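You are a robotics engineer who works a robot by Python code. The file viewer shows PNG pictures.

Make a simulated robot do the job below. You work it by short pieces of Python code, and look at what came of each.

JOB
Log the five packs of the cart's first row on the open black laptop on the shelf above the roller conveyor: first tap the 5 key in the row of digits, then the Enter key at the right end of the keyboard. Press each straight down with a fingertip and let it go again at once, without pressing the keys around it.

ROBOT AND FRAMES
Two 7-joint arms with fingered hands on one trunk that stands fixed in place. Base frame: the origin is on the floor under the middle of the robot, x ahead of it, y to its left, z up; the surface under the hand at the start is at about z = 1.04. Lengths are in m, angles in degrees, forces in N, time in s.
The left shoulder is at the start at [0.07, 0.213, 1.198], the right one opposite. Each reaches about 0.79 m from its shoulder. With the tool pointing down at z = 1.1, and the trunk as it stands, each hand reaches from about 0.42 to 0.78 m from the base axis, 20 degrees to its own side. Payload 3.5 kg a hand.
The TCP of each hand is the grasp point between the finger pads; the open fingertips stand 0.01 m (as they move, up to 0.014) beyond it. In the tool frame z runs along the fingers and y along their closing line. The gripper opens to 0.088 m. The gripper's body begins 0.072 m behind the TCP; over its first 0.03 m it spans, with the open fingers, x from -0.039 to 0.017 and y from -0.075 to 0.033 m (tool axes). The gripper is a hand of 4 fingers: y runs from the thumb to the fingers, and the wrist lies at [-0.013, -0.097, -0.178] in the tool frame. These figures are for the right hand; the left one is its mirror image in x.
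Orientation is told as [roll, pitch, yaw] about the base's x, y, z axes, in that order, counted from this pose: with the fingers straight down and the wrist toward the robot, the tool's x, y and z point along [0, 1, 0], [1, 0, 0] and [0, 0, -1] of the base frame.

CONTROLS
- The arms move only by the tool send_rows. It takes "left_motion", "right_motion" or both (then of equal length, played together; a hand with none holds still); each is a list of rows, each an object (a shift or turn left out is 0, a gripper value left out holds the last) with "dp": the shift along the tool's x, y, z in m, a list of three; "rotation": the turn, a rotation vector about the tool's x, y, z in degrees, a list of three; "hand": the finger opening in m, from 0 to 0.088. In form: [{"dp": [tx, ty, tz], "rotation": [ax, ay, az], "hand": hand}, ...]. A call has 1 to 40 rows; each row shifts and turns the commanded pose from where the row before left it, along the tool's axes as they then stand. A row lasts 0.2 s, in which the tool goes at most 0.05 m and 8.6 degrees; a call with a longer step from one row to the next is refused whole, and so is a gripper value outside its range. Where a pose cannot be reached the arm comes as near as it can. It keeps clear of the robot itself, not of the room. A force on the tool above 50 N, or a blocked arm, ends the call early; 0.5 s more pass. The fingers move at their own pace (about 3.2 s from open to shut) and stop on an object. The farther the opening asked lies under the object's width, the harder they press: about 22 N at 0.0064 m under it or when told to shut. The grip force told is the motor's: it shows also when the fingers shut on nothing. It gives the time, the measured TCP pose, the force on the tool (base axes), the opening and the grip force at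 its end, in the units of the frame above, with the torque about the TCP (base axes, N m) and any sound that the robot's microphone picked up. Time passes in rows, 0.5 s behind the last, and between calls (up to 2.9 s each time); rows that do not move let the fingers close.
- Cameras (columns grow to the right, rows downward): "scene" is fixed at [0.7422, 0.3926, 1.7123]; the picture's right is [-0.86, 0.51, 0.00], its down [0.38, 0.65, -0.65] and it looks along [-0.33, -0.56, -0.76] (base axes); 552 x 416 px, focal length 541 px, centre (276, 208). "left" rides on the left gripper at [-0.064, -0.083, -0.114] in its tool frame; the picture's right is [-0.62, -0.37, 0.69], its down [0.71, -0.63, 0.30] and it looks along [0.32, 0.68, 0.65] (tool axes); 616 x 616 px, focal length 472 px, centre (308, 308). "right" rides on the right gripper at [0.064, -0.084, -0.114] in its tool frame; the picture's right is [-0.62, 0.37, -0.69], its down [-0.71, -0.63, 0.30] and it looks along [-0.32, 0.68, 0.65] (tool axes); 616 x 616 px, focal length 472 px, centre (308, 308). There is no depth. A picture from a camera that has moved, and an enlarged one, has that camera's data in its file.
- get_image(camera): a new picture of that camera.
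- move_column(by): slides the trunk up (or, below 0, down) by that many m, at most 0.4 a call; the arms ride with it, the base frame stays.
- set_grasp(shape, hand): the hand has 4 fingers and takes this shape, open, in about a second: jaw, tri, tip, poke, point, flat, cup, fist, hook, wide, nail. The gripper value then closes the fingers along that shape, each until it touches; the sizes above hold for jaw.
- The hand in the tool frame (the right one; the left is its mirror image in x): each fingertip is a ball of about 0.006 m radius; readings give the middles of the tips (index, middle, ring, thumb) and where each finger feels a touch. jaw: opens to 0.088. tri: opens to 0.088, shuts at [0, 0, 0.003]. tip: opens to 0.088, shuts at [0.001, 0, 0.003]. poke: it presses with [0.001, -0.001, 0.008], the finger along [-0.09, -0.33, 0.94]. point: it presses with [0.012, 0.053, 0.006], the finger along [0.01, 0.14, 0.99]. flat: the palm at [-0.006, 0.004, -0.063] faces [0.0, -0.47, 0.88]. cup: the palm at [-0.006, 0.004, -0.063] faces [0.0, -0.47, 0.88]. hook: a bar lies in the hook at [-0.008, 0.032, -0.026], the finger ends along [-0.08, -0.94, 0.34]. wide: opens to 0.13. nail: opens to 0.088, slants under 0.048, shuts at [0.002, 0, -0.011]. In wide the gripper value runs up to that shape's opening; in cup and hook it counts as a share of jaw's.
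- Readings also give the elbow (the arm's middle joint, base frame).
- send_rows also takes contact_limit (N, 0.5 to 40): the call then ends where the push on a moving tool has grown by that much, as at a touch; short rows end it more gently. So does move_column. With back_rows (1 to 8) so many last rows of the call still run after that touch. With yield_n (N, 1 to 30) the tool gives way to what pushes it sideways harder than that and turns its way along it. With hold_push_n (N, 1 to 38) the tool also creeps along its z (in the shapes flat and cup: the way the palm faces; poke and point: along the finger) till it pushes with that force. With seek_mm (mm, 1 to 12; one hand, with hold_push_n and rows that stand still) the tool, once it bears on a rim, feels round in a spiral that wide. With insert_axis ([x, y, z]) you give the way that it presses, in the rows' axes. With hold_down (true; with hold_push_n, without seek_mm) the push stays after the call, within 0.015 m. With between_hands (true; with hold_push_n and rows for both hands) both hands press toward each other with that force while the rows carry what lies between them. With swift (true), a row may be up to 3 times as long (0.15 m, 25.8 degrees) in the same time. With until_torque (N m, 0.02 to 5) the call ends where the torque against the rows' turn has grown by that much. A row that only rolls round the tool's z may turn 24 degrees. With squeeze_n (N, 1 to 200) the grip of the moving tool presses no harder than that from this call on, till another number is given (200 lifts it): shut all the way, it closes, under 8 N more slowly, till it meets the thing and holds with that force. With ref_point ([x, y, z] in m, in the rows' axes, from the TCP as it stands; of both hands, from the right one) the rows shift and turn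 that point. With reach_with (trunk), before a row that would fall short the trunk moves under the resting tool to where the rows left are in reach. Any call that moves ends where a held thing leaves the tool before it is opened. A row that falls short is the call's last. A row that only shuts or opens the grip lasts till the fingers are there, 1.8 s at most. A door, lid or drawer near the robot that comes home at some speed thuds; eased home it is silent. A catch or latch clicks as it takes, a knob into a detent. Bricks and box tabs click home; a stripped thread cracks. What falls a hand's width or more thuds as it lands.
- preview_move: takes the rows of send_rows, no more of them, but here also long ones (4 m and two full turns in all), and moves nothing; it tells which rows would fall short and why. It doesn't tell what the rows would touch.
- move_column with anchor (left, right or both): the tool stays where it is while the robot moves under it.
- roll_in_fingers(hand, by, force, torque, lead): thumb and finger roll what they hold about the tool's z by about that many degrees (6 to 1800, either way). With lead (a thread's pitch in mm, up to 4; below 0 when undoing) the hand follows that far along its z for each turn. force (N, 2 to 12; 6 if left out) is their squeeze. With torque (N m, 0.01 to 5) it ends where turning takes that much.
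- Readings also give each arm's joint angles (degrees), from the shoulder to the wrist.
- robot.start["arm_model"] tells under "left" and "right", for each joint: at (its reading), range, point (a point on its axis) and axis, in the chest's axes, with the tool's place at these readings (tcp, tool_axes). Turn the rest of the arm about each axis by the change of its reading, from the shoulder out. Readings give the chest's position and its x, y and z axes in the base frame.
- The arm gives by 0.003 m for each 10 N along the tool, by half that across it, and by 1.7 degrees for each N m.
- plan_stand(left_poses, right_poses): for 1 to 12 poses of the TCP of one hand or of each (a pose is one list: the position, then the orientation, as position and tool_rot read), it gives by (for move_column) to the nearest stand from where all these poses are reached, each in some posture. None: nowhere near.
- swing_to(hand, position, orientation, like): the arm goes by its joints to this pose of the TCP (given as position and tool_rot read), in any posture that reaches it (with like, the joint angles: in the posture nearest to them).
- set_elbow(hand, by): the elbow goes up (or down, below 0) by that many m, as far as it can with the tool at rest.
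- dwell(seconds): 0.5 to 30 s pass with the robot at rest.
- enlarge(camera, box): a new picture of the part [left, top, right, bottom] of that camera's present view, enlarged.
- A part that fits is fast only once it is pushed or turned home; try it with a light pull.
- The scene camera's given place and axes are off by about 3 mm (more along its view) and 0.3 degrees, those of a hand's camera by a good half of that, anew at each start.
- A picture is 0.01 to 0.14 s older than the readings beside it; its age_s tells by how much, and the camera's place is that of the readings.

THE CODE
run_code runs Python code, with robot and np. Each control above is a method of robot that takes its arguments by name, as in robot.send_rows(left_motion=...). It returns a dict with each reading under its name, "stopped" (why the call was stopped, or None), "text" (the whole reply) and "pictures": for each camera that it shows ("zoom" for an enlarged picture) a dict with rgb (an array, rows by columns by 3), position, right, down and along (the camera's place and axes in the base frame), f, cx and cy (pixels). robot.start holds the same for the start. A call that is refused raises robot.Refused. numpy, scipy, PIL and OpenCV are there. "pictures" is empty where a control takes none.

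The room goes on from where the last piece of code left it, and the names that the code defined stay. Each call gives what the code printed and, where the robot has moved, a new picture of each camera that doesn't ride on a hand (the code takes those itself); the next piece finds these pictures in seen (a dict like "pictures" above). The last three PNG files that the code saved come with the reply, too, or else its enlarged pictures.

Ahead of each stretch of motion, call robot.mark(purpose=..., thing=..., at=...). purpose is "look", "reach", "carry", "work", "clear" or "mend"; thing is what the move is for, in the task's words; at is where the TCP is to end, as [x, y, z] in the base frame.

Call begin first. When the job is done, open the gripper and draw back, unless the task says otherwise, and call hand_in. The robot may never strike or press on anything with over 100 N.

Request:
begin()

```text
The code runs in /workdir/runs/start0.
time: 0.0
left_position: [0.5279, 0.1924, 1.2732]
left_tool_rot: [0.0, -0.1, 0.0]
left_wrist_force: [-1.3, 0.7, 0.2]
left_ft_torque: [-0.02, -0.02, -0.05]
left_gripper_width: 0.0875
left_grip_force: 0.0
left_shape: jaw
left_fingertips: [[-0.0053, 0.0496, 0.0025], [0.009, 0.0503, 0.0027], [0.0224, 0.0496, 0.0005], [0.0001, -0.0502, 0.0012]]
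left_joint angles: [159.1, 25.1, 46.0, 89.3, 61.2, -29.0, -29.6]
left_elbow: [0.1846, 0.3174, 1.45]
right_position: [0.5004, -0.259, 1.2673]
right_tool_rot: [-0.1, 0.0, 0.0]
right_wrist_force: [0.5, -0.9, -0.3]
right_ft_torque: [-0.01, 0.01, 0.0]
right_gripper_width: 0.0876
right_grip_force: 0.0
right_shape: jaw
right_fingertips: [[0.0051, 0.05, 0.0023], [-0.0084, 0.0494, 0.0033], [-0.0234, 0.0504, 0.0002], [0.0004, -0.0497, 0.0014]]
right_joint angles: [168.7, 32.7, 34.9, 97.4, 56.5, -30.1, -33.2]
right_elbow: [0.1439, -0.3559, 1.4441]
trunk travel left (down, up): [-0.761, 0.079]
chest position: [0.0025, 0.0005, 1.1973]
chest axes: [[1.0, -0.0002, -0.0026], [0.0002, 1.0, 0.0003], [0.0026, -0.0003, 1.0]]
at 0 s; pictures: scene
```

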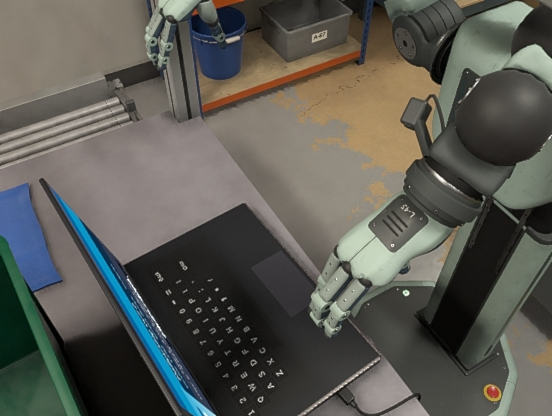

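```python
from PIL import Image
import json
print(robot.start.keys())
P={}
for c in ['scene','left','right']:
    r=robot.get_image(camera=c)
    p=r['pictures'][c]; P[c]=p
    print(c,{k:v for k,v in p.items() if k!='rgb'})
    if c!='scene': Image.fromarray(p['rgb']).save(f'{c}0.png')
r=robot.enlarge(camera='scene',box=[130,230,330,416])
z0=r['pictures']['zoom']; print({k:v for k,v in z0.items() if k!='rgb'}, z0['rgb'].shape)
Image.fromarray(z0['rgb']).save('z0.png')
print(robot.start['arm_model'])
```

```text
dict_keys(['stopped', 'text', 'time', 'left_position', 'left_tool_rot', 'left_wrist_force', 'left_ft_torque', 'left_gripper_width', 'left_grip_force', 'left_shape', 'left_fingertips', 'left_joint angles', 'left_elbow', 'right_position', 'right_tool_rot', 'right_wrist_force', 'right_ft_torque', 'right_gripper_width', 'right_grip_force', 'right_shape', 'right_fingertips', 'right_joint angles', 'right_elbow', 'trunk travel left (down, up)', 'chest position', 'chest axes', 'pictures', 'arm_model'])
scene {'position': array([0.7422, 0.3926, 1.7123]), 'right': array([-0.8626,  0.506 ,  0.    ]), 'down': array([ 0.3828,  0.6526, -0.6539]), 'along': array([-0.3308, -0.564 , -0.7566]), 'f': 540.9, 'cx': 276.0, 'cy': 208.0, 'age_s': 0.037}
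left {'position': array([0.4458, 0.1283, 1.3855]), 'right': array([-0.3693, -0.6195, -0.6928]), 'down': array([-0.6301,  0.7148, -0.3033]), 'along': array([ 0.6832,  0.3245, -0.6542]), 'f': 472.5, 'cx': 308.0, 'cy': 308.0, 'age_s': 0.044}
right {'position': array([ 0.4144, -0.1959,  1.3805]), 'right': array([ 0.369 , -0.6194,  0.693 ]), 'down': array([-0.63  , -0.7149, -0.3034]), 'along': array([ 0.6833, -0.3247, -0.6539]), 'f': 472.5, 'cx': 308.0, 'cy': 308.0, 'age_s': 0.039}
{'position': array([0.7422, 0.3926, 1.7123]), 'right': array([-0.8626,  0.506 ,  0.    ]), 'down': array([ 0.3828,  0.6526, -0.6539]), 'along': array([-0.3308, -0.564 , -0.7566]), 'f': 1209.7, 'cx': 378.9, 'cy': -49.2, 'age_s': 0.037} (416, 552, 3)
{'left': {'at': [159.14, 25.09, 46.02, 89.3, 61.2, -29.04, -29.63], 'range': [[-66.0, 170.0], [-23.0, 147.0], [-147.0, 147.0], [2.0, 144.0], [-84.0, 84.0], [-115.0, 115.0], [-172.0, 172.0]], 'point': [[0.0669, 0.1457, 0.0003], [0.0669, 0.2132, 0.0003], [0.0953, 0.2508, 0.0753], [0.1833, 0.3195, 0.2514], [0.361, 0.1888, 0.287], [0.4236, 0.2061, 0.2552], [0.4569, 0.2061, 0.2114]], 'axis': [[0.0, -1.0, 0.0003], [-0.9354, 0.0001, 0.3536], [-0.3203, -0.4242, -0.847], [0.5689, 0.6288, -0.53], [0.3111, 0.4321, 0.8465], [0.393, -0.8694, 0.2994], [-0.6056, 0.0003, 0.7958]], 'slides': [False, False, False, False, False, False, False], 'tcp': [0.5213, 0.1935, 0.0778], 'tool_axes': [[0.0004, 1.0, 0.0], [1.0, -0.0004, 0.0047], [0.0047, 0.0, -1.0]]}, 'right': {'at': [168.68, 32.68, 34.88, 97.42, 56.54, -30.08, -33.16], 'range': [[-66.0, 170.0], [-23.0, 147.0], [-147.0, 147.0], [2.0, 144.0], [-84.0, 84.0], [-115.0, 115.0], [-172.0, 172.0]], 'point': [[0.0669, -0.1451, 0.0004], [0.0669, -0.2126, 0.0004], [0.0813, -0.2604, 0.0735], [0.14, -0.3579, 0.2483], [0.3332, -0.2504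, 0.2805], [0.3952, -0.2702, 0.249], [0.4285, -0.2703, 0.2052]], 'axis': [[0.0, -1.0, 0.0003], [0.9811, -0.0001, -0.1937], [0.163, -0.5398, 0.8259], [-0.4753, 0.6906, 0.5452], [-0.2733, 0.4731, -0.8375], [-0.4357, -0.8372, -0.3307], [0.6051, -0.0004, -0.7961]], 'slides': [False, False, False, False, False, False, False], 'tcp': [0.4929, -0.2577, 0.0716], 'tool_axes': [[0.0003, 1.0, -0.0003], [1.0, -0.0003, 0.0041], [0.0041, -0.0003, -1.0]]}}
at 0 s; pictures: left0.png, right0.png, z0.png
```

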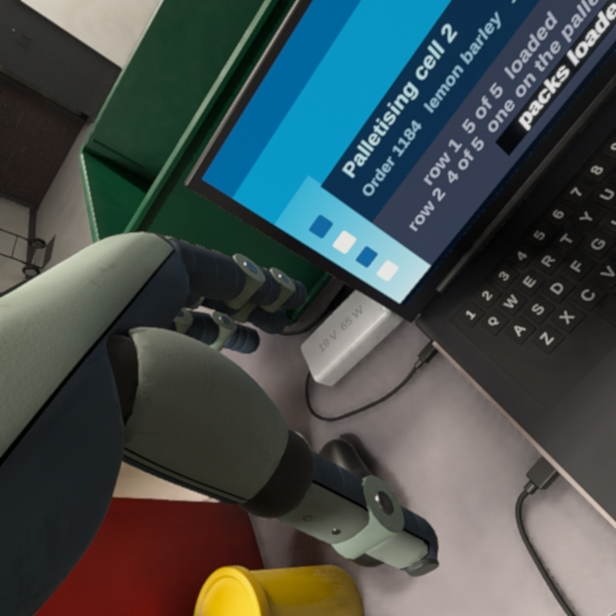

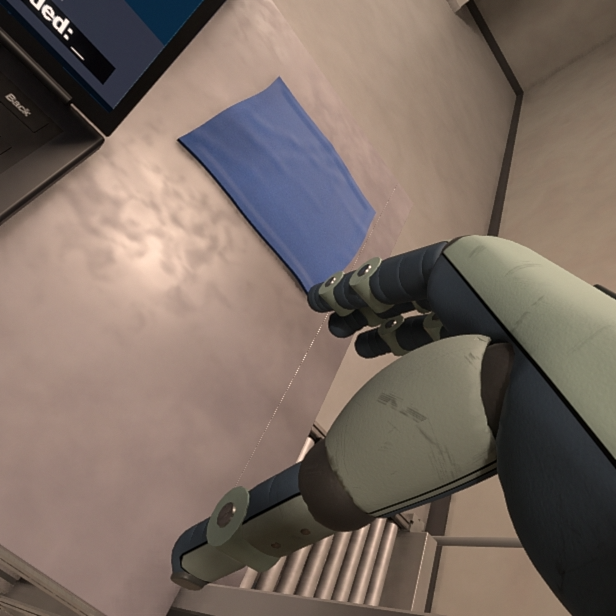

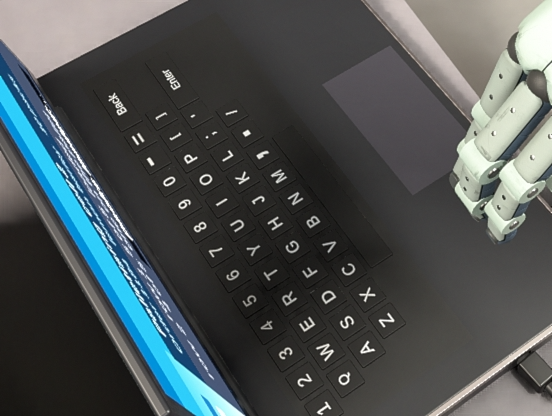

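```python
def zoom(cam,box,name=None,gamma=None):
    r=robot.enlarge(camera=cam,box=box); z=r['pictures']['zoom']
    print(name,{k:v for k,v in z.items() if k in('f','cx','cy')}, z['rgb'].shape)
    im=z['rgb']
    if gamma: im=(255*(im/255.)**gamma).astype(np.uint8)
    if name: Image.fromarray(im).save(name)
    return z
zs1=zoom('scene',[190,330,300,413],'zs1.png',0.6)
zs2=zoom('scene',[140,245,250,328],'zs2.png',0.6)
zl1=zoom('left',[446,190,616,360],'zl1.png',0.6)
```

```text
zs1.png {'f': 2710.9, 'cx': 431.4, 'cy': -611.5} (416, 552, 3)
zs2.png {'f': 2710.9, 'cx': 682.0, 'cy': -185.4} (416, 552, 3)
zl1.png {'f': 1712.2, 'cx': -500.0, 'cy': 427.6} (616, 616, 3)
at 0 s; pictures: zs1.png, zs2.png, zl1.png
```

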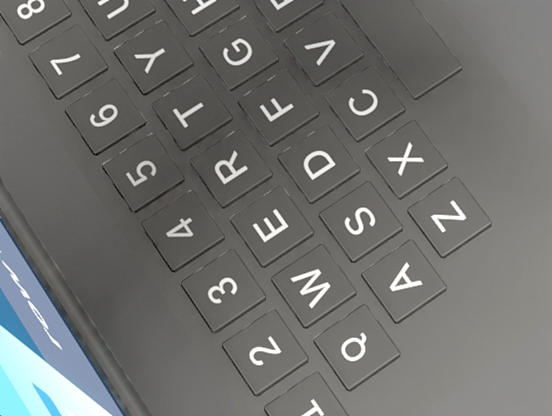

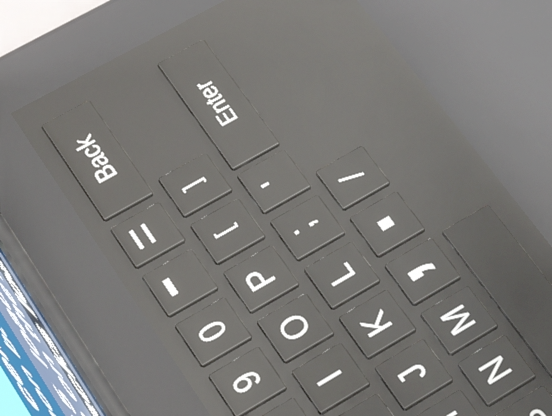

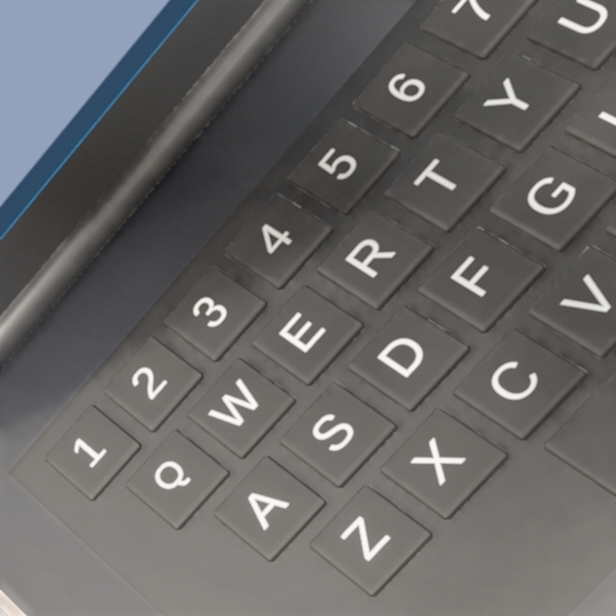

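```python
def ray(p,uv):
    d=p['along']+p['right']*(uv[0]-p['cx'])/p['f']+p['down']*(uv[1]-p['cy'])/p['f']
    return np.array(p['position']),d/np.linalg.norm(d)
def tri(obs):
    A=np.zeros((3,3));b=np.zeros(3);R=[ray(p,uv) for p,uv in obs]
    for o,d in R:
        M=np.eye(3)-np.outer(d,d);A+=M;b+=M@o
    X=np.linalg.solve(A,b)
    return X,[np.linalg.norm(np.cross(X-o,d)) for o,d in R]
def proj(p,X):
    v=np.array(X)-p['position'];z=v@p['along']
    return np.array([p['cx']+p['f']*(v@p['right'])/z,p['cy']+p['f']*(v@p['down'])/z])
def onz(p,uv,z):
    o,d=ray(p,uv);return o+d*(z-o[2])/d[2]
np.set_printoptions(precision=4,suppress=True)
S={'2':(265,350),'3':(223,290),'4':(182,229),'5':(142,172),'6':(104,115),'Q':(356,347),'W':(313,286),'E':(271,226),'R':(230,169),'T':(191,112),'Y':(152,58),'A':(403,279),'S':(360,220),'D':(319,163),'F':(278,107),'G':(238,51),'Z':(450,215),'X':(406,158),'C':(363,102)}
L={'2':(150,381),'3':(211,311),'4':(276,238),'5':(339,164),'6':(407,87),'Q':(173,476),'W':(237,406),'E':(303,331),'R':(371,257),'T':(440,180),'Y':(511,100),'A':(266,508),'S':(334,432),'D':(402,356),'F':(474,276),'G':(550,195),'Z':(366,538),'X':(438,461),'C':(514,380)}
K={}
for k in S:
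    X,e=tri([(zs1,S[k]),(zl1,L[k])]);K[k]=X;print(k,X,np.round(e,4))
zr1=zoom('right',[0,20,160,180],'zr1.png',0.6)
zl2=zoom('left',[300,0,616,316],'zl2.png')
```

```text
2 [0.6479 0.1528 1.0584] [0.0008 0.0008]
3 [0.6498 0.1342 1.0583] [0.0008 0.0008]
4 [0.6514 0.1152 1.0583] [0.0009 0.0009]
5 [0.6533 0.0967 1.0585] [0.001 0.001]
6 [0.6549 0.0778 1.0586] [0.001 0.001]
Q [0.6283 0.1632 1.0582] [0.0007 0.0007]
W [0.63   0.1445 1.0581] [0.0008 0.0008]
E [0.6317 0.1256 1.0583] [0.0007 0.0007]
R [0.6335 0.1069 1.0579] [0.0008 0.0008]
T [0.635  0.0882 1.0584] [0.0009 0.0009]
Y [0.637  0.0695 1.0584] [0.0009 0.0009]
A [0.6097 0.1545 1.0583] [0.001 0.001]
S [0.6116 0.1357 1.0585] [0.0008 0.0008]
D [0.6133 0.1174 1.059 ] [0.0008 0.0008]
F [0.6152 0.0986 1.0592] [0.0007 0.0007]
G [0.6167 0.0796 1.0594] [0.0009 0.0009]
Z [0.5915 0.146  1.0589] [0.0006 0.0006]
X [0.5934 0.1274 1.059 ] [0.0008 0.0008]
C [0.5953 0.1084 1.0589] [0.0008 0.0008]
zr1.png {'f': 1819.3, 'cx': 1185.8, 'cy': 1108.8} (616, 616, 3)
zl2.png {'f': 921.1, 'cx': 15.6, 'cy': 600.4} (616, 616, 3)
at 0 s; pictures: zr1.png, zl2.png
```

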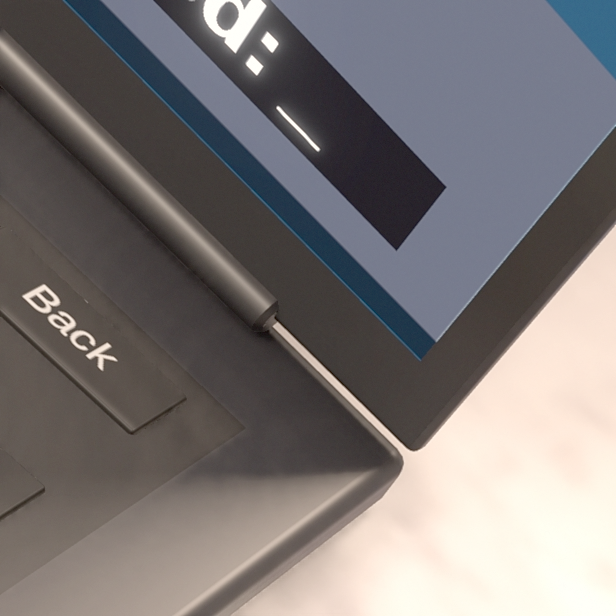

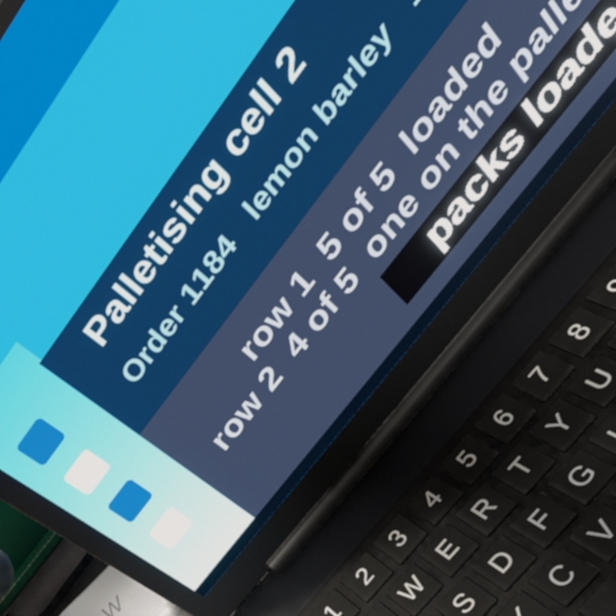

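```python
print('Back',tri([(zs2,(97,158)),(zr1,(70,328))]))
print('Back corner far',tri([(zs2,(41,123)),(zr1,(185,398))]))
print('Enter corner far',tri([(zs2,(158,63)),(zr1,(45,489))]))
for z in (1.0585,1.056):
    print(z,'Enter',onz(zs2,(218,103),z),[onz(zs2,c,z) for c in [(158,63),(203,40),(279,144),(233,170)]])
    print("'",onz(zs2,(274,180),z),'=',onz(zs2,(146,236),z),'0',onz(zs2,(213,331),z),'5',onz(zs1,(142,172),z))
# screen
print('screen right-bottom',tri([(P['scene'],(123,266)),(zr1,(412,452))]))
zs3=zoom('scene',[0,150,276,358],'zs3.png',0.7)
for z in (1.2,1.22,1.24,1.26,1.28):
    print(z,onz(P['scene'],(41,179),z),onz(P['left'],(187,184),z))
print(onz(P['left'],(413,321),1.058))
```

```text
Back (array([ 0.6663, -0.071 ,  1.0526]), [np.float64(0.0005124579107364229), np.float64(0.0005124579107366625)])
Back corner far (array([ 0.6754, -0.0906,  1.0523]), [np.float64(0.0009216452607456712), np.float64(0.0009216452607458905)])
Enter corner far (array([ 0.6374, -0.0937,  1.0519]), [np.float64(0.0006840623847848809), np.float64(0.0006840623847848925)])
1.0585 Enter [ 0.6295 -0.0673  1.0585] [array([ 0.6389, -0.0894,  1.0585]), array([ 0.624 , -0.0904,  1.0585]), array([ 0.6202, -0.0453,  1.0585]), array([ 0.6353, -0.0438,  1.0585])]
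' [ 0.6266 -0.0348  1.0585] = [ 0.6655 -0.036   1.0585] 0 [0.6616 0.0014 1.0585] 5 [0.6536 0.0957 1.0585]
1.056 Enter [ 0.6291 -0.0691  1.056 ] [array([ 0.6385, -0.0913,  1.056 ]), array([ 0.6236, -0.0923,  1.056 ]), array([ 0.6197, -0.0469,  1.056 ]), array([ 0.6349, -0.0455,  1.056 ])]
' [ 0.6261 -0.0364  1.056 ] = [ 0.6652 -0.0376  1.056 ] 0 [ 0.6613 -0.0001  1.056 ] 5 [0.6533 0.0946 1.056 ]
screen right-bottom (array([ 0.707 , -0.1179,  1.0525]), [np.float64(0.0020386468159426232), np.float64(0.0020386468159429064)])
zs3.png {'f': 1081.8, 'cx': 552.0, 'cy': 116.0} (416, 552, 3)
1.2 [ 0.7588 -0.1888  1.2   ] [0.8863 0.2663 1.2   ]
1.22 [ 0.7582 -0.1661  1.22  ] [0.8388 0.2515 1.22  ]
1.24 [ 0.7575 -0.1434  1.24  ] [0.7913 0.2366 1.24  ]
1.26 [ 0.7569 -0.1207  1.26  ] [0.7438 0.2217 1.26  ]
1.28 [ 0.7562 -0.098   1.28  ] [0.6963 0.2068 1.28  ]
[0.68   0.2111 1.058 ]
at 0 s; pictures: zs3.png
```

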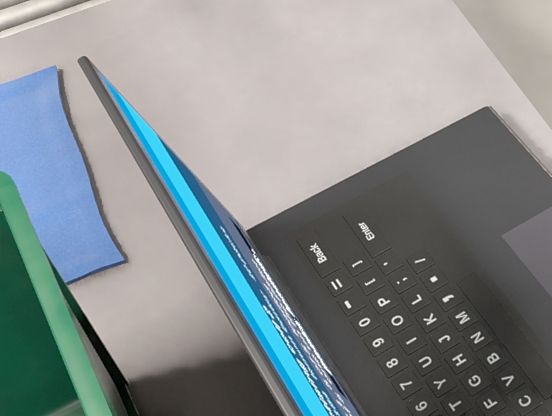

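```python
from scipy.optimize import least_squares
from scipy.spatial.transform import Rotation as Rot
def adj(p,c):
    q=dict(p);R=Rot.from_rotvec(c[3:]).as_matrix()
    q['position']=p['position']+c[:3]
    for k in('right','down','along'):q[k]=R@p[k]
    return q
rows=['1234567890-=','QWERTYUIOP[]',"ASDFGHJKL;'",'ZXCVBNM,./']
def kp(k,t):
    x0,y0,z0,yaw,pitch,rp,o1,o2,o3=t[:9]
    for i,r in enumerate(rows):
        if k in r: u=(r.index(k)-4+[0,o1,o2,o3][i])*pitch;v=-i*rp
    ex=np.array([np.cos(yaw),np.sin(yaw),0]);er=np.array([np.sin(yaw),-np.cos(yaw),0])
    return np.array([x0,y0,z0])+u*er+v*ex
S2={'0':(213,331),'9':(247,384),'O':(294,327),'I':(329,379),'P':(260,279),'K':(376,323),'L':(342,274),'J':(412,374),'M':(458,320),'N':(495,370),'=':(146,236)}
L2={'7':(539,374),'8':(579,331),'U':(598,381)}
free=[((97,158),(70,328)),((41,123),(185,398)),((158,63),(45,489))]
def res(t):
    cs,cl,cr=t[9:15],t[15:21],t[21:27];out=[]
    for D,p,c in((S,zs1,cs),(S2,zs2,cs),(L,zl1,cl),(L2,zl2,cl)):
        q=adj(p,c)
        for k,uv in D.items(): out+=list((proj(q,kp(k,t))-uv)/1.5)
    for i,(a,b) in enumerate(free):
        X=np.array([t[27+2*i],t[28+2*i],t[2]])
        out+=list((proj(adj(zs2,cs),X)-a)/2)+list((proj(adj(zr1,cr),X)-b)/2)
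    for c,s in((cs,1),(cl,.6),(cr,.6)):
        out+=list(c[:3]/(0.003*s))+list(c[3:]/(np.radians(.3)*s))
    return np.array(out)
t0=np.r_[0.653,0.097,1.057,0.09,0.019,0.019,.5,.75,1.25,np.zeros(18),.666,-.07,.675,-.09,.637,-.093]
s=least_squares(res,t0,x_scale=0.01);t=s.x
sd=np.sqrt(np.diag(np.linalg.inv(s.jac.T@s.jac)))
print(t[:9],sd[:9],t[9:27],np.sqrt(np.mean(s.fun**2)))
K5=kp('5',t);KE=np.mean([onz(adj(zs2,t[9:15]),c,t[2]) for c in [(158,63),(203,40),(279,144),(233,170)]],0)
print(K5,KE)
for pit in (0,-10,-19):
    print(pit,robot.plan_stand(left_poses=[list(K5+[0,0,.008])+[0,pit,0],list(KE+[0,0,.008])+[0,pit,0]])['text'])
```

```text
[0.6547 0.0954 1.0512 0.0913 0.0191 0.0191 0.3565 0.7254 1.0916] [0.0018 0.0015 0.0026 0.0031 0.0001 0.0001 0.007  0.0079 0.0097] [-0.0001  0.0017  0.0005  0.002  -0.0027  0.0015 -0.0011 -0.0012 -0.001
  0.0006  0.0015 -0.0023  0.0012  0.0006  0.0008  0.0006 -0.0016  0.0001] 0.49277144428880787
[0.6547 0.0954 1.0512] [ 0.6309 -0.069   1.0512]
0 by: 0.0
-10 by: 0.0
-19 by: 0.0
at 0 s; pictures: scene
```

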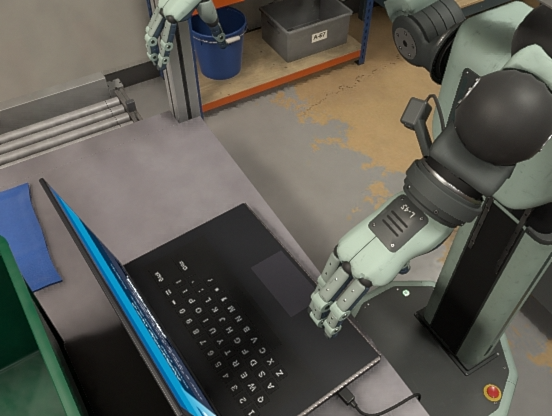

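```python
robot.mark(purpose='reach',thing='5 key',at=[0.653,0.096,1.10])
r=robot.set_grasp(shape='poke',hand='left');print(r['text']);last=r
R0=np.array([[0,1,0],[1,0,0],[0,0,-1.]]).T
def Rof(rpy): return Rot.from_euler('xyz',rpy,degrees=True).as_matrix()@R0
def mkrows(p,R,poses):
    out=[]
    for q,Q in poses:
        out.append({'dp':(R.T@(q-p)).tolist(),'rotation':Rot.from_matrix(R.T@Q).as_rotvec(degrees=True).tolist()});p,R=q,Q
    return out
for pit in(-10,-19,10): print(pit,Rof([0,pit,0])@np.array([0.09,-0.33,0.94]))
p=robot.get_image(camera='left')['pictures']['left'];Image.fromarray(p['rgb']).save('l1.png')
print(proj(p,np.array(r['left_position'])+Rof(r['left_tool_rot'])@np.array(r['left_fingertips'][0])))
z=zoom('scene',[270,230,430,350],'zs.png')
```

```text
time: 1.6
left_position: [0.5275, 0.1925, 1.2733]
left_tool_rot: [0.0, 0.0, 0.0]
left_wrist_force: [-0.8, 0.3, 0.8]
left_ft_torque: [0.02, -0.02, 0.0]
left_gripper_width: 0.0001
left_grip_force: 0.2
left_shape: poke
left_fingertips: [[-0.0006, 0.0056, 0.0043], [0.0069, -0.0026, -0.0359], [0.0206, -0.0056, -0.0426], [-0.0092, 0.0013, -0.0323]]
left_joint angles: [159.2, 25.1, 46.0, 89.3, 61.2, -29.1, -29.7]
left_elbow: [0.1846, 0.3174, 1.45]
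right_position: [0.5008, -0.2589, 1.2676]
right_tool_rot: [-0.1, 0.0, 0.0]
right_wrist_force: [0.0, 0.0, -0.7]
right_ft_torque: [0.0, 0.0, -0.01]
right_gripper_width: 0.0877
right_grip_force: 0.0
right_shape: jaw
right_fingertips: [[0.0051, 0.05, 0.0023], [-0.0084, 0.0494, 0.0033], [-0.0234, 0.0504, 0.0002], [0.0004, -0.0497, 0.0014]]
right_joint angles: [168.6, 32.6, 34.9, 97.2, 56.5, -30.2, -33.2]
right_elbow: [0.1439, -0.3559, 1.4441]
trunk travel left (down, up): [-0.761, 0.079]
chest position: [0.0024, 0.0005, 1.1973]
chest axes: [[1.0, 0.0, -0.0025], [0.0, 1.0, 0.0003], [0.0025, -0.0003, 1.0]]
-10 [-0.1618  0.09   -0.983 ]
-19 [-0.006   0.09   -0.9962]
10 [-0.4882  0.09   -0.8684]
[335.289  384.5973]
zs.png {'f': 1866.0, 'cx': 20.7, 'cy': -74.9} (416, 552, 3)
at 2 s; pictures: scene, l1.png, zs.png
```

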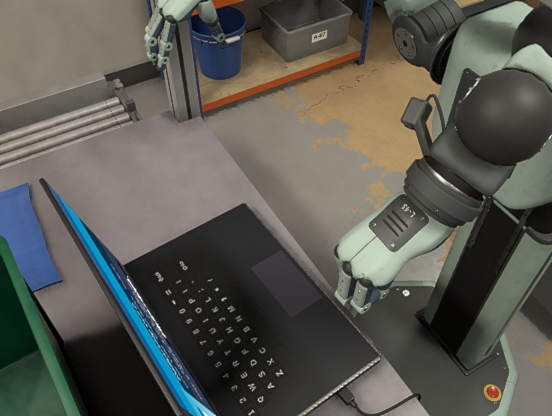

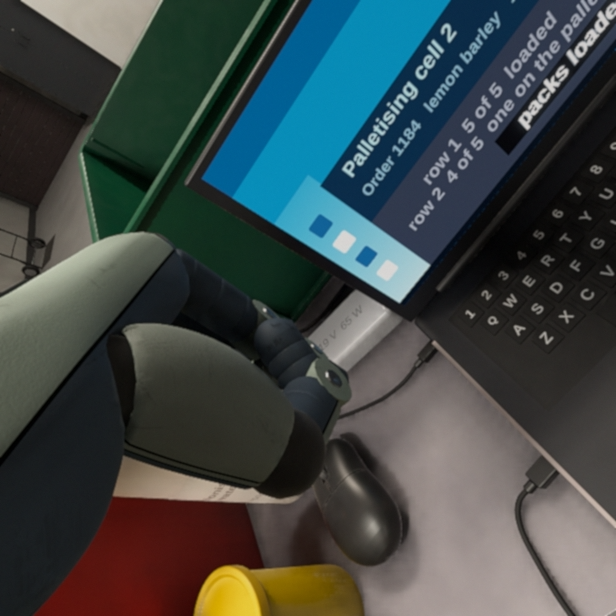

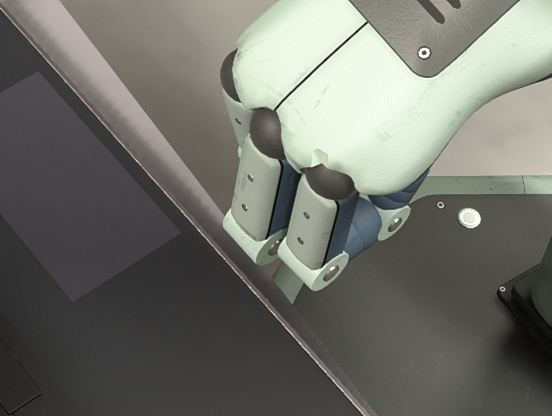

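```python
r=robot.get_image(camera='left');print(r['text'],r.keys())
p0=np.array(last['left_position']);Rs=Rof(last['left_tool_rot'])
def path(p,R,q,Q,n,bow=np.zeros(3)):
    rv=Rot.from_matrix(R.T@Q).as_rotvec();o=[]
    for i in range(1,n+1):
        u=i/n;s=u*u*(3-2*u)
        o.append((p+(q-p)*s+bow*4*s*(1-s),R@Rot.from_rotvec(rv*s).as_matrix()))
    return o
tip=np.array([-0.001,0.003,0.0035])
for rpy in ([0,-15,0],[0,-15,-15]):
    Q=Rof(rpy)
    h5=np.array([K5[0],K5[1],1.055+0.006+0.03])-Q@tip
    hE=np.array([KE[0],KE[1],1.055+0.006+0.03])-Q@tip
    ps=path(p0,Rs,h5,Q,10)+[(h5-[0,0,.04],Q),(h5,Q),(hE,Q),(hE-[0,0,.04],Q)]
    print(robot.preview_move(left_motion=mkrows(p0,Rs,ps))['text'])
```

```text
taken dict_keys(['stopped', 'text', 'taken', 'pictures'])
every row is in reach
left fingertips at the last pose, as now bent (base frame): [[0.633, -0.068, 1.052], [0.614, -0.06, 1.088], [0.609, -0.046, 1.094], [0.619, -0.076, 1.085]]
every row is in reach
left fingertips at the last pose, as now bent (base frame): [[0.633, -0.069, 1.052], [0.616, -0.056, 1.088], [0.616, -0.042, 1.094], [0.617, -0.073, 1.085]]
at 2 s; pictures: scene
```

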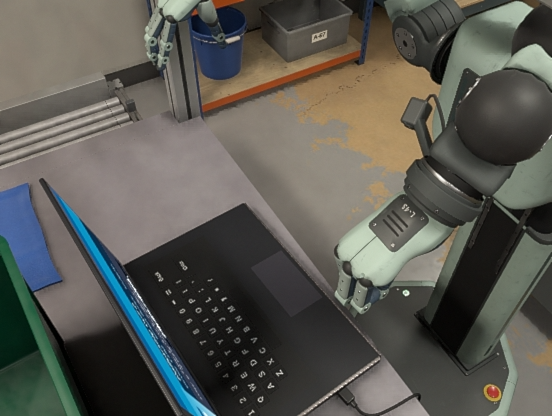

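```python
Q=Rof([0,-16,0])
h5=np.array([K5[0],K5[1],1.055+0.006+0.028])-Q@tip
robot.mark(purpose='reach',thing='5 key',at=h5.tolist())
r=robot.send_rows(left_motion=mkrows(p0,Rs,path(p0,Rs,h5,Q,11)));last=r
def show(r):
    print('\n'.join(l for l in r['text'].split('\n') if not l.startswith(('right_','trunk','chest axes'))),'\nstopped',r['stopped'])
    print('tip',np.array(r['left_position'])+Rof(r['left_tool_rot'])@np.array(r['left_fingertips'][0]))
show(r);print(h5)
pl=robot.get_image(camera='left')['pictures']['left'];Image.fromarray(pl['rgb']).save('l2.png')
zs4=zoom('scene',[160,300,314,416],'zs4.png',0.7)
zl4=zoom('left',[290,240,590,540],'zl4.png',0.7)
```

```text
time: 4.8
left_position: [0.6499, 0.098, 1.0917]
left_tool_rot: [0.1, -16.0, 0.1]
left_wrist_force: [0.2, -0.7, 0.2]
left_ft_torque: [0.0, 0.02, 0.02]
left_gripper_width: 0.0001
left_grip_force: 0.0
left_shape: poke
left_fingertips: [[-0.0022, 0.0002, 0.0036], [0.0071, -0.0034, -0.0402], [0.0206, -0.0058, -0.0458], [-0.0049, -0.0039, -0.0351]]
left_joint angles: [129.9, 13.2, 45.3, 89.8, 42.3, 12.9, -13.6]
left_elbow: [0.3077, 0.2606, 1.368]
left joints allow a turn about the tool's z of: [110.0, -60.0]
chest position: [0.0034, -0.001, 1.1993] 
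stopped None
tip [0.6511 0.0958 1.0883]
[0.6509 0.0964 1.0915]
zs4.png {'f': 1938.7, 'cx': 415.8, 'cy': -329.6} (416, 552, 3)
zl4.png {'f': 970.3, 'cx': 37.0, 'cy': 139.6} (616, 616, 3)
at 5 s; pictures: scene, l2.png, zs4.png, zl4.png
```

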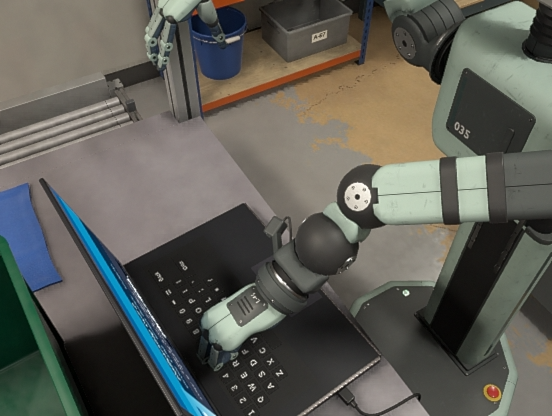

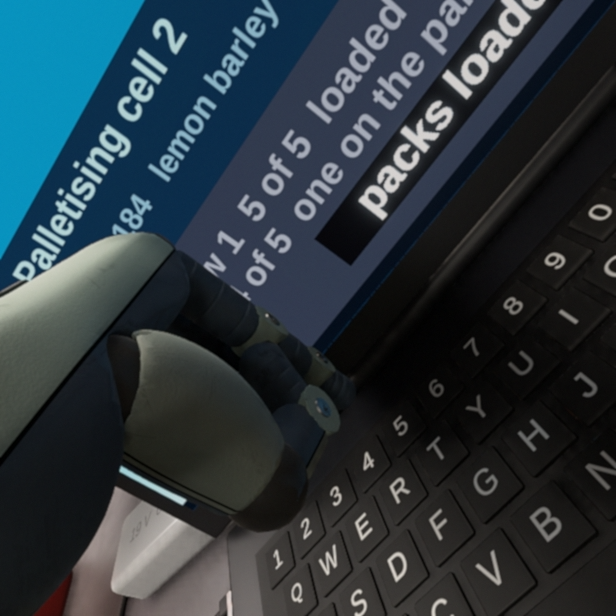

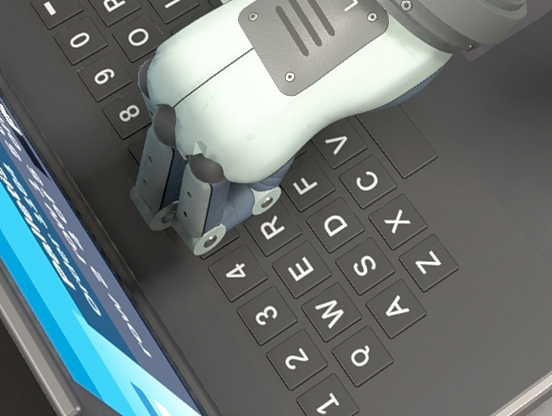

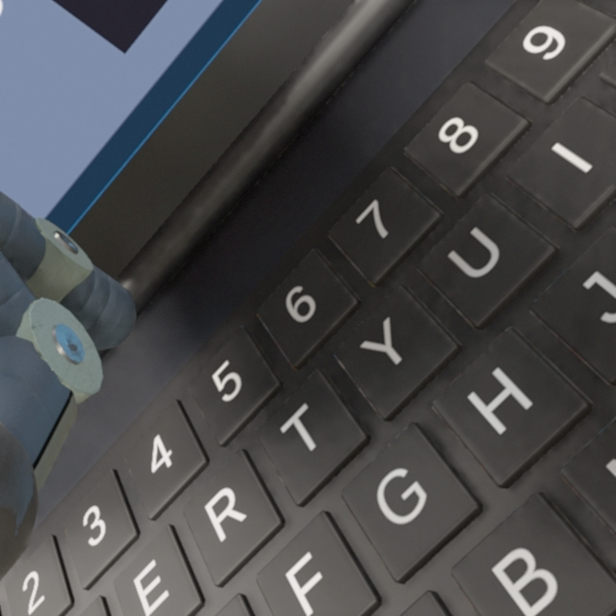

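```python
L4={'3':(95,525),'4':(161,456),'5':(227,381),'6':(301,304),'7':(377,222),'8':(458,135),'9':(544,43),'R':(225,513),'T':(305,433),'Y':(387,346),'U':(476,254),'I':(571,157),'G':(402,496),'H':(499,401),'E':(151,587),'F':(308,585),'B':(526,581)}
def adjc(p,c):
    B=np.array([p['right'],p['down'],p['along']]).T
    return adj(p,np.r_[B@c[:3],B@c[3:]])
tipw=np.array(last['left_position'])+Rof(last['left_tool_rot'])@np.array(last['left_fingertips'][0])
def res2(t):
    cs,cl,cr=t[9:15],t[15:21],t[21:27];dl=t[33:39];out=[]
    for D,p,c,sg in((S,zs1,cs,1.5),(S2,zs2,cs,1.5),(L,zl1,cl,1.5),(L2,zl2,cl,1.5),(L4,zl4,cl+dl,2.5)):
        q=adjc(p,c)
        for k,uv in D.items(): out+=list((proj(q,kp(k,t))-uv)/sg)
    for i,(a,b) in enumerate(free):
        X=np.array([t[27+2*i],t[28+2*i],t[2]])
        out+=list((proj(adjc(zs2,cs),X)-a)/2)+list((proj(adjc(zr1,cr),X)-b)/2)
    for c,s in((cs,1),(cl,.6),(cr,.6),(dl,.2)):
        out+=list(c[:3]/(0.003*s))+list(c[3:]/(np.radians(.3)*s))
    return np.array(out)
s=least_squares(res2,np.r_[t0,np.zeros(6)],x_scale=0.01);t=s.x
sd=np.sqrt(np.diag(np.linalg.inv(s.jac.T@s.jac)))
print(t[:9],sd[:9],t[9:27],t[33:],np.sqrt(np.mean(s.fun**2)))
K5=kp('5',t);KE=np.mean([onz(adjc(zs2,t[9:15]),c,t[2]) for c in [(158,63),(203,40),(279,144),(233,170)]],0)
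print(K5,KE)
q=adjc(zl4,t[15:21]+t[33:39])
import cv2
im=(255*(zl4['rgb']/255.)**.6).astype(np.uint8).copy()
uv=proj(q,tipw);rad=0.006*q['f']/((tipw-q['position'])@q['along']);print(uv,rad)
cv2.circle(im,tuple(int(v) for v in uv),int(rad),(255,0,0),1)
yaw=t[3];ex=np.array([np.cos(yaw),np.sin(yaw),0]);er=np.array([np.sin(yaw),-np.cos(yaw),0])
for k in '56TG':
    pts=np.array([proj(q,kp(k,t)+.008*(a*ex+b*er)) for a,b in((1,1),(1,-1),(-1,-1),(-1,1))]).round().astype(np.int32)
    cv2.polylines(im,[pts],True,(0,255,0),1)
Image.fromarray(im).save('ov.png')
```

```text
[0.6524 0.0951 1.0564 0.0923 0.0189 0.019  0.3588 0.7269 1.092 ] [0.0014 0.0014 0.0018 0.003  0.0001 0.0001 0.0061 0.0072 0.009 ] [ 0.0011 -0.0007  0.0016 -0.0011 -0.0011 -0.0021  0.0022  0.0003 -0.0022
  0.0025 -0.0012  0.0004  0.0004 -0.003  -0.0008  0.0033 -0.      0.0018] [ 0.0007  0.0004 -0.0001 -0.0002  0.0004  0.0001] 0.5060586098749059
[0.6524 0.0951 1.0564] [ 0.6289 -0.068   1.0564]
[ 92.0134 319.1427] 37.52638414885583
at 5 s; pictures: ov.png
```

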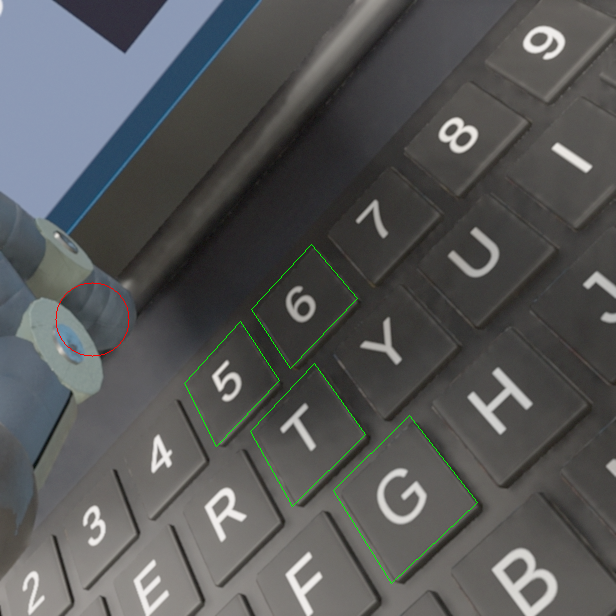

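```python
def res3(t):
    return np.r_[res2(t),(proj(adjc(zl4,t[15:21]+t[33:39]),tipw)-(99,314))/4]
s=least_squares(res3,t,x_scale=0.01);t=s.x
K5=kp('5',t);KE=np.mean([onz(adjc(zs2,t[9:15]),c,t[2]) for c in [(158,63),(203,40),(279,144),(233,170)]],0)
print(K5,KE,t[4:6])
assert np.linalg.norm(K5-[0.6524,0.0951,1.0564])<0.003
tip=np.array([-0.0019,0.0005,0.0032])
p0=np.array(last['left_position']);Rs=Rof(last['left_tool_rot'])
touch=K5+[0,0,0.006]-Rs@tip
def taprows(p0,Rs,touch):
    a=touch+[0,0,0.006];n=int(np.ceil((p0[2]-a[2])/0.0049));ps=[]
    for i in range(1,n+1):
        q=p0+(a-p0)*i/n;q[:2]=p0[:2]+(a-p0)[:2]*min(1,i/max(1,n-2));ps.append(q)
    for i in range(1,8): ps.append(a-[0,0,0.002*i])
    b=ps[-1]
    for h in (0.016,0.028,0.033): ps.append(b+[0,0,h])
    return mkrows(p0,Rs,[(q,Rs) for q in ps])
robot.mark(purpose='work',thing='5 key',at=touch.tolist())
r=robot.send_rows(left_motion=taprows(p0,Rs,touch),contact_limit=2.5,back_rows=3);last=r;show(r);print(touch)
zr=zoom('right',[0,0,180,180],'zr.png')
pl=robot.get_image(camera='left')['pictures']['left'];Image.fromarray(pl['rgb']).save('l3.png')
```

```text
[0.6521 0.0961 1.0569] [ 0.6286 -0.0669  1.0569] [0.0189 0.019 ]
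time: 8.6
left_position: [0.6507, 0.0982, 1.0972]
left_tool_rot: [0.0, -16.0, 0.1]
left_wrist_force: [0.2, 1.0, -0.2]
left_ft_torque: [0.0, -0.01, 0.0]
left_gripper_width: 0.0001
left_grip_force: 0.0
left_shape: poke
left_fingertips: [[-0.0022, 0.0002, 0.0036], [0.0071, -0.0034, -0.0402], [0.0206, -0.0058, -0.0458], [-0.0049, -0.0039, -0.0351]]
left_joint angles: [130.7, 13.1, 45.0, 89.8, 42.2, 12.0, -13.5]
left_elbow: [0.3062, 0.2623, 1.3732]
left joints allow a turn about the tool's z of: [110.0, -60.0]
a touch in row 11; it went on from row 13
chest position: [0.0034, -0.001, 1.1993]
heard: click 
stopped None
tip [0.6519 0.096  1.0938]
[0.6507 0.098  1.0658]
zr.png {'f': 1617.1, 'cx': 1054.0, 'cy': 1054.0} (616, 616, 3)
at 9 s; pictures: scene, zr.png, l3.png
```

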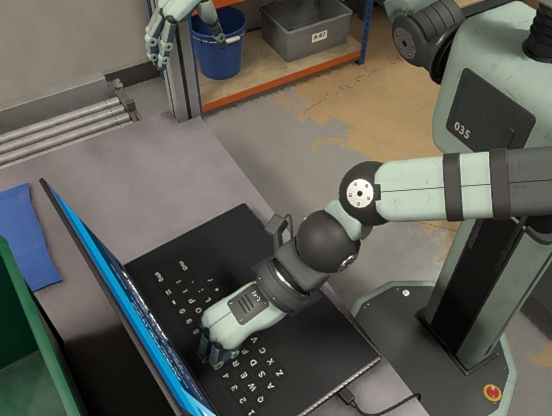

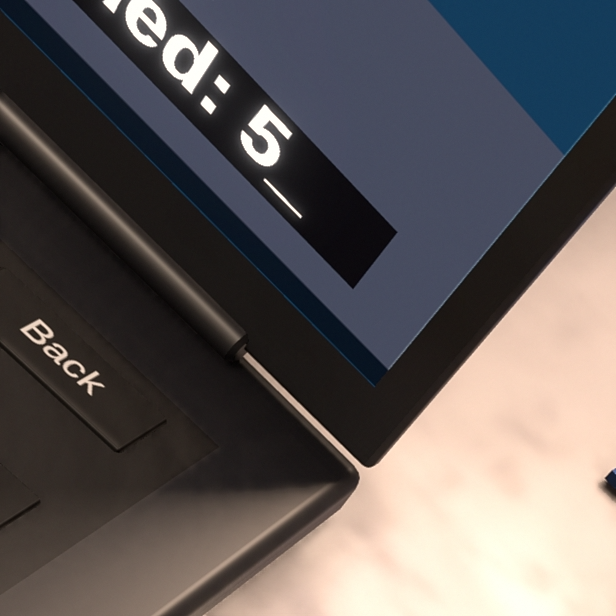

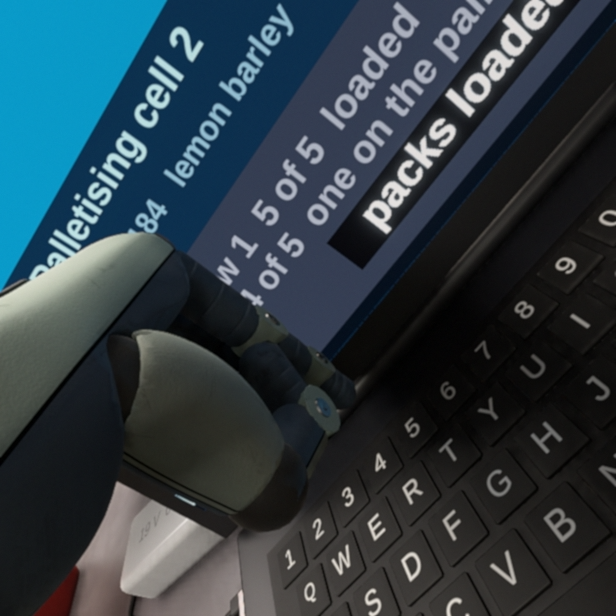

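```python
p0=np.array(last['left_position']);Rs=Rof(last['left_tool_rot'])
touchE=KE+[0,0,0.006]-Rs@tip
hE=touchE+[0,0,0.02]
robot.mark(purpose='reach',thing='Enter key',at=hE.tolist())
r=robot.send_rows(left_motion=mkrows(p0,Rs,path(p0,Rs,hE,Rs,8,bow=np.array([0,0,0.005]))));last=r;show(r);print(hE)
zl5=zoom('left',[250,240,550,540])
tipw2=np.array(last['left_position'])+Rof(last['left_tool_rot'])@np.array(last['left_fingertips'][0])
q=adjc(zl5,t[15:21]+t[33:39])
im=(255*(zl5['rgb']/255.)**.6).astype(np.uint8).copy()
uv=proj(q,tipw2);cv2.circle(im,tuple(int(v) for v in uv),37,(255,0,0),1)
uv=proj(q,[tipw2[0],tipw2[1],KE[2]]);cv2.circle(im,tuple(int(v) for v in uv),4,(255,0,0),-1)
pts=np.array([proj(q,KE+.008*a*ex+.023*b*er) for a,b in((1,1),(1,-1),(-1,-1),(-1,1))]).round().astype(np.int32)
cv2.polylines(im,[pts],True,(0,255,0),1);Image.fromarray(im).save('ov.png')
```

```text
time: 10.8
left_position: [0.626, -0.0668, 1.0854]
left_tool_rot: [0.1, -16.0, 0.1]
left_wrist_force: [0.5, -0.4, 0.4]
left_ft_torque: [0.01, -0.01, -0.01]
left_gripper_width: 0.0001
left_grip_force: 0.1
left_shape: poke
left_fingertips: [[-0.0022, 0.0002, 0.0036], [0.0071, -0.0034, -0.0402], [0.0206, -0.0058, -0.0458], [-0.0049, -0.0039, -0.0351]]
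left_joint angles: [125.9, -13.2, 51.8, 72.5, 53.0, 6.5, -0.7]
left_elbow: [0.3102, 0.1246, 1.3521]
left joints allow a turn about the tool's z of: [110.0, -10.0]
chest position: [0.0047, -0.0016, 1.1983] 
stopped None
tip [ 0.6272 -0.069   1.082 ]
[ 0.6272 -0.065   1.0858]
None {'f': 970.3, 'cx': 119.1, 'cy': 139.6} (616, 616, 3)
at 11 s; pictures: scene, ov.png
```

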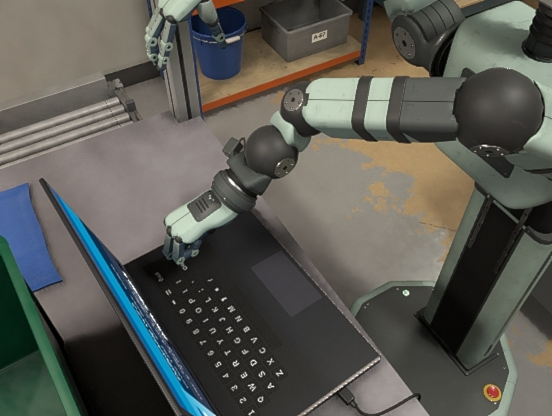

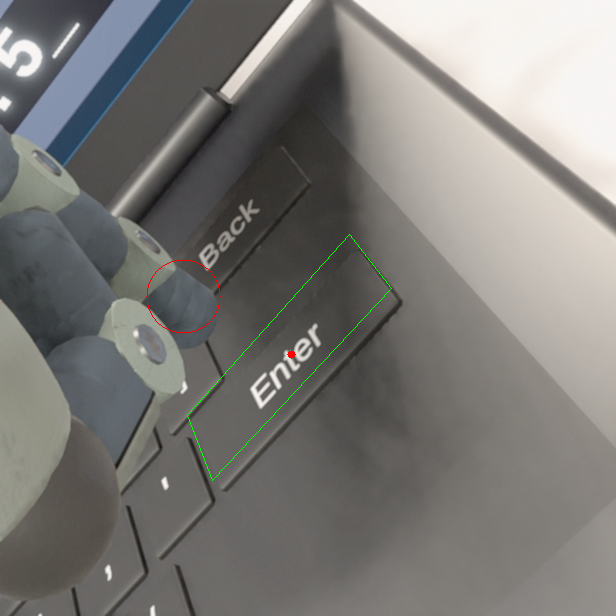

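```python
p0=np.array(last['left_position']);Rs=Rof(last['left_tool_rot'])
q4=adjc(zl4,t[15:21]+t[33:39]);B4=np.array([q4['right'],q4['down'],q4['along']]);B5=np.array([q['right'],q['down'],q['along']])
tc=q['position']+B5.T@(B4@(tipw-q4['position']))
print('tip by camera',tc,proj(q,tc),'tip by readings',tipw2)
print('Enter by camera',onz(q,(288,365),KE[2]))
print(Rs.T@(zl5['position']-p0))
zr=zoom('right',[0,0,200,200],'zr.png',.7)
zs=zoom('scene',[140,225,250,308],'zs.png',.6)
```

```text
tip by camera [ 0.6253 -0.0668  1.0815] [179.8023 315.0079] tip by readings [ 0.6272 -0.069   1.082 ]
Enter by camera [ 0.626  -0.0675  1.0569]
[-0.0633 -0.0838 -0.1131]
zr.png {'f': 1455.4, 'cx': 948.6, 'cy': 948.6} (616, 616, 3)
zs.png {'f': 2710.9, 'cx': 682.0, 'cy': -85.2} (416, 552, 3)
at 11 s; pictures: zr.png, zs.png
```

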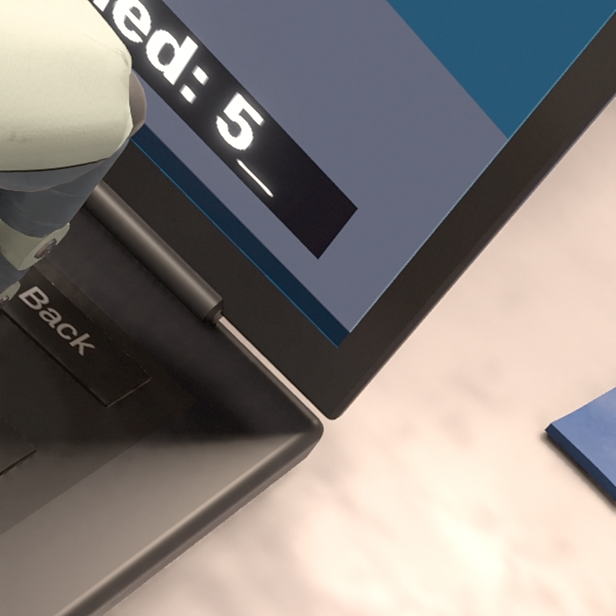

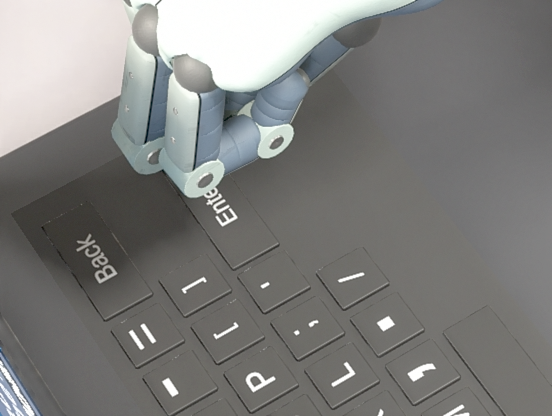

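```python
tE=np.array([p0[0]+0.0006,p0[1],touchE[2]])
robot.mark(purpose='work',thing='Enter key',at=tE.tolist())
r=robot.send_rows(left_motion=taprows(p0,Rs,tE),contact_limit=2.5,back_rows=3);last=r;show(r)
zr=zoom('right',[0,0,200,200],'zr.png')
pl=robot.get_image(camera='left')['pictures']['left'];Image.fromarray(pl['rgb']).save('l4.png')
```

```text
time: 13.9
left_position: [0.6283, -0.0669, 1.0985]
left_tool_rot: [0.1, -16.0, 0.1]
left_wrist_force: [1.2, -0.1, -0.6]
left_ft_torque: [0.01, -0.03, 0.02]
left_gripper_width: 0.0001
left_grip_force: 0.1
left_shape: poke
left_fingertips: [[-0.0022, 0.0002, 0.0036], [0.0071, -0.0034, -0.0402], [0.0206, -0.0058, -0.0458], [-0.0049, -0.0039, -0.0351]]
left_joint angles: [127.2, -13.3, 51.8, 71.2, 53.0, 4.5, -1.5]
left_elbow: [0.3038, 0.1228, 1.3537]
left joints allow a turn about the tool's z of: [110.0, -10.0]
a touch in row 9; it went on from row 11
chest position: [0.0048, -0.0019, 1.1983]
heard: click 
stopped None
tip [ 0.6295 -0.0691  1.0951]
zr.png {'f': 1455.4, 'cx': 948.6, 'cy': 948.6} (616, 616, 3)
at 14 s; pictures: scene, zr.png, l4.png
```

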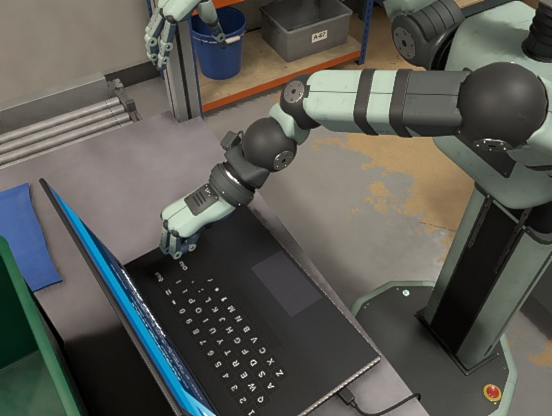

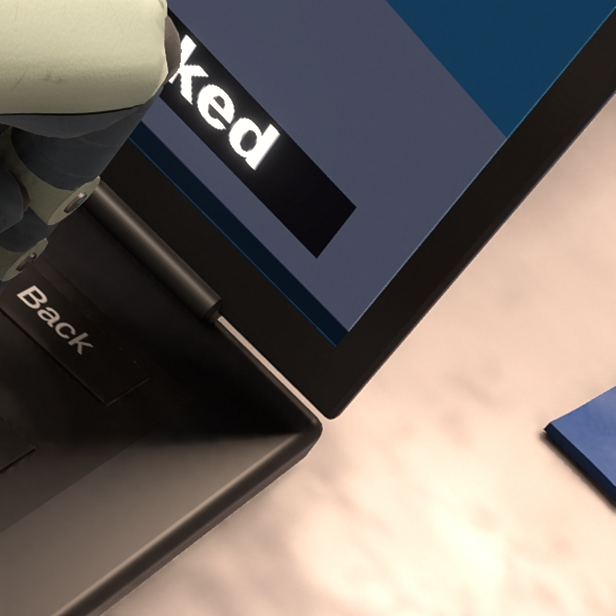

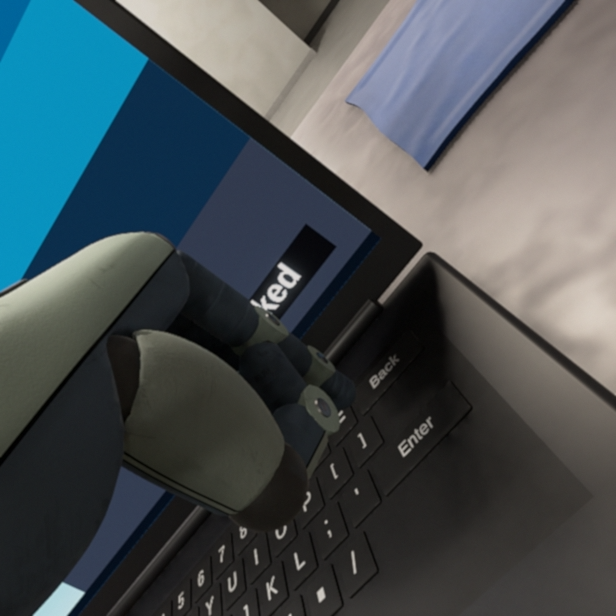

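```python
p0=np.array(last['left_position']);Rs=Rof(last['left_tool_rot'])
end=np.array([0.52,0.09,1.25])
rw=mkrows(p0,Rs,path(p0,Rs,end,Rof([0,0,0]),10,bow=np.array([0,0,0.015])))
pv=robot.preview_move(left_motion=rw)['text'];print(pv);assert 'every row is in reach' in pv
robot.mark(purpose='clear',thing='laptop',at=end.tolist())
r=robot.send_rows(left_motion=rw)
assert r['stopped'] is None
r=robot.set_grasp(shape='jaw',hand='left');last=r;show(r)
pl=robot.get_image(camera='left')['pictures']['left'];Image.fromarray(pl['rgb']).save('l5.png')
```

```text
every row is in reach
left fingertips at the last pose, as now bent (base frame): [[0.519, 0.09, 1.246], [0.516, 0.099, 1.289], [0.513, 0.113, 1.295], [0.516, 0.087, 1.284]]
time: 17.2
left_position: [0.52, 0.0912, 1.2485]
left_tool_rot: [-0.2, -0.3, -0.2]
left_wrist_force: [-0.1, 1.3, 0.5]
left_ft_torque: [0.02, -0.04, -0.02]
left_gripper_width: 0.079
left_grip_force: 0.0
left_shape: jaw
left_fingertips: [[-0.0038, 0.0452, 0.0031], [0.0096, 0.0424, 0.0039], [0.0233, 0.044, 0.0012], [0.0002, -0.047, 0.0017]]
left_joint angles: [152.8, 16.2, 57.9, 91.2, 64.7, -23.9, -16.4]
left_elbow: [0.217, 0.2729, 1.4498]
chest position: [0.0038, -0.0019, 1.1974] 
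stopped None
tip [0.5652 0.0872 1.2456]
at 18 s; pictures: scene, l5.png
```

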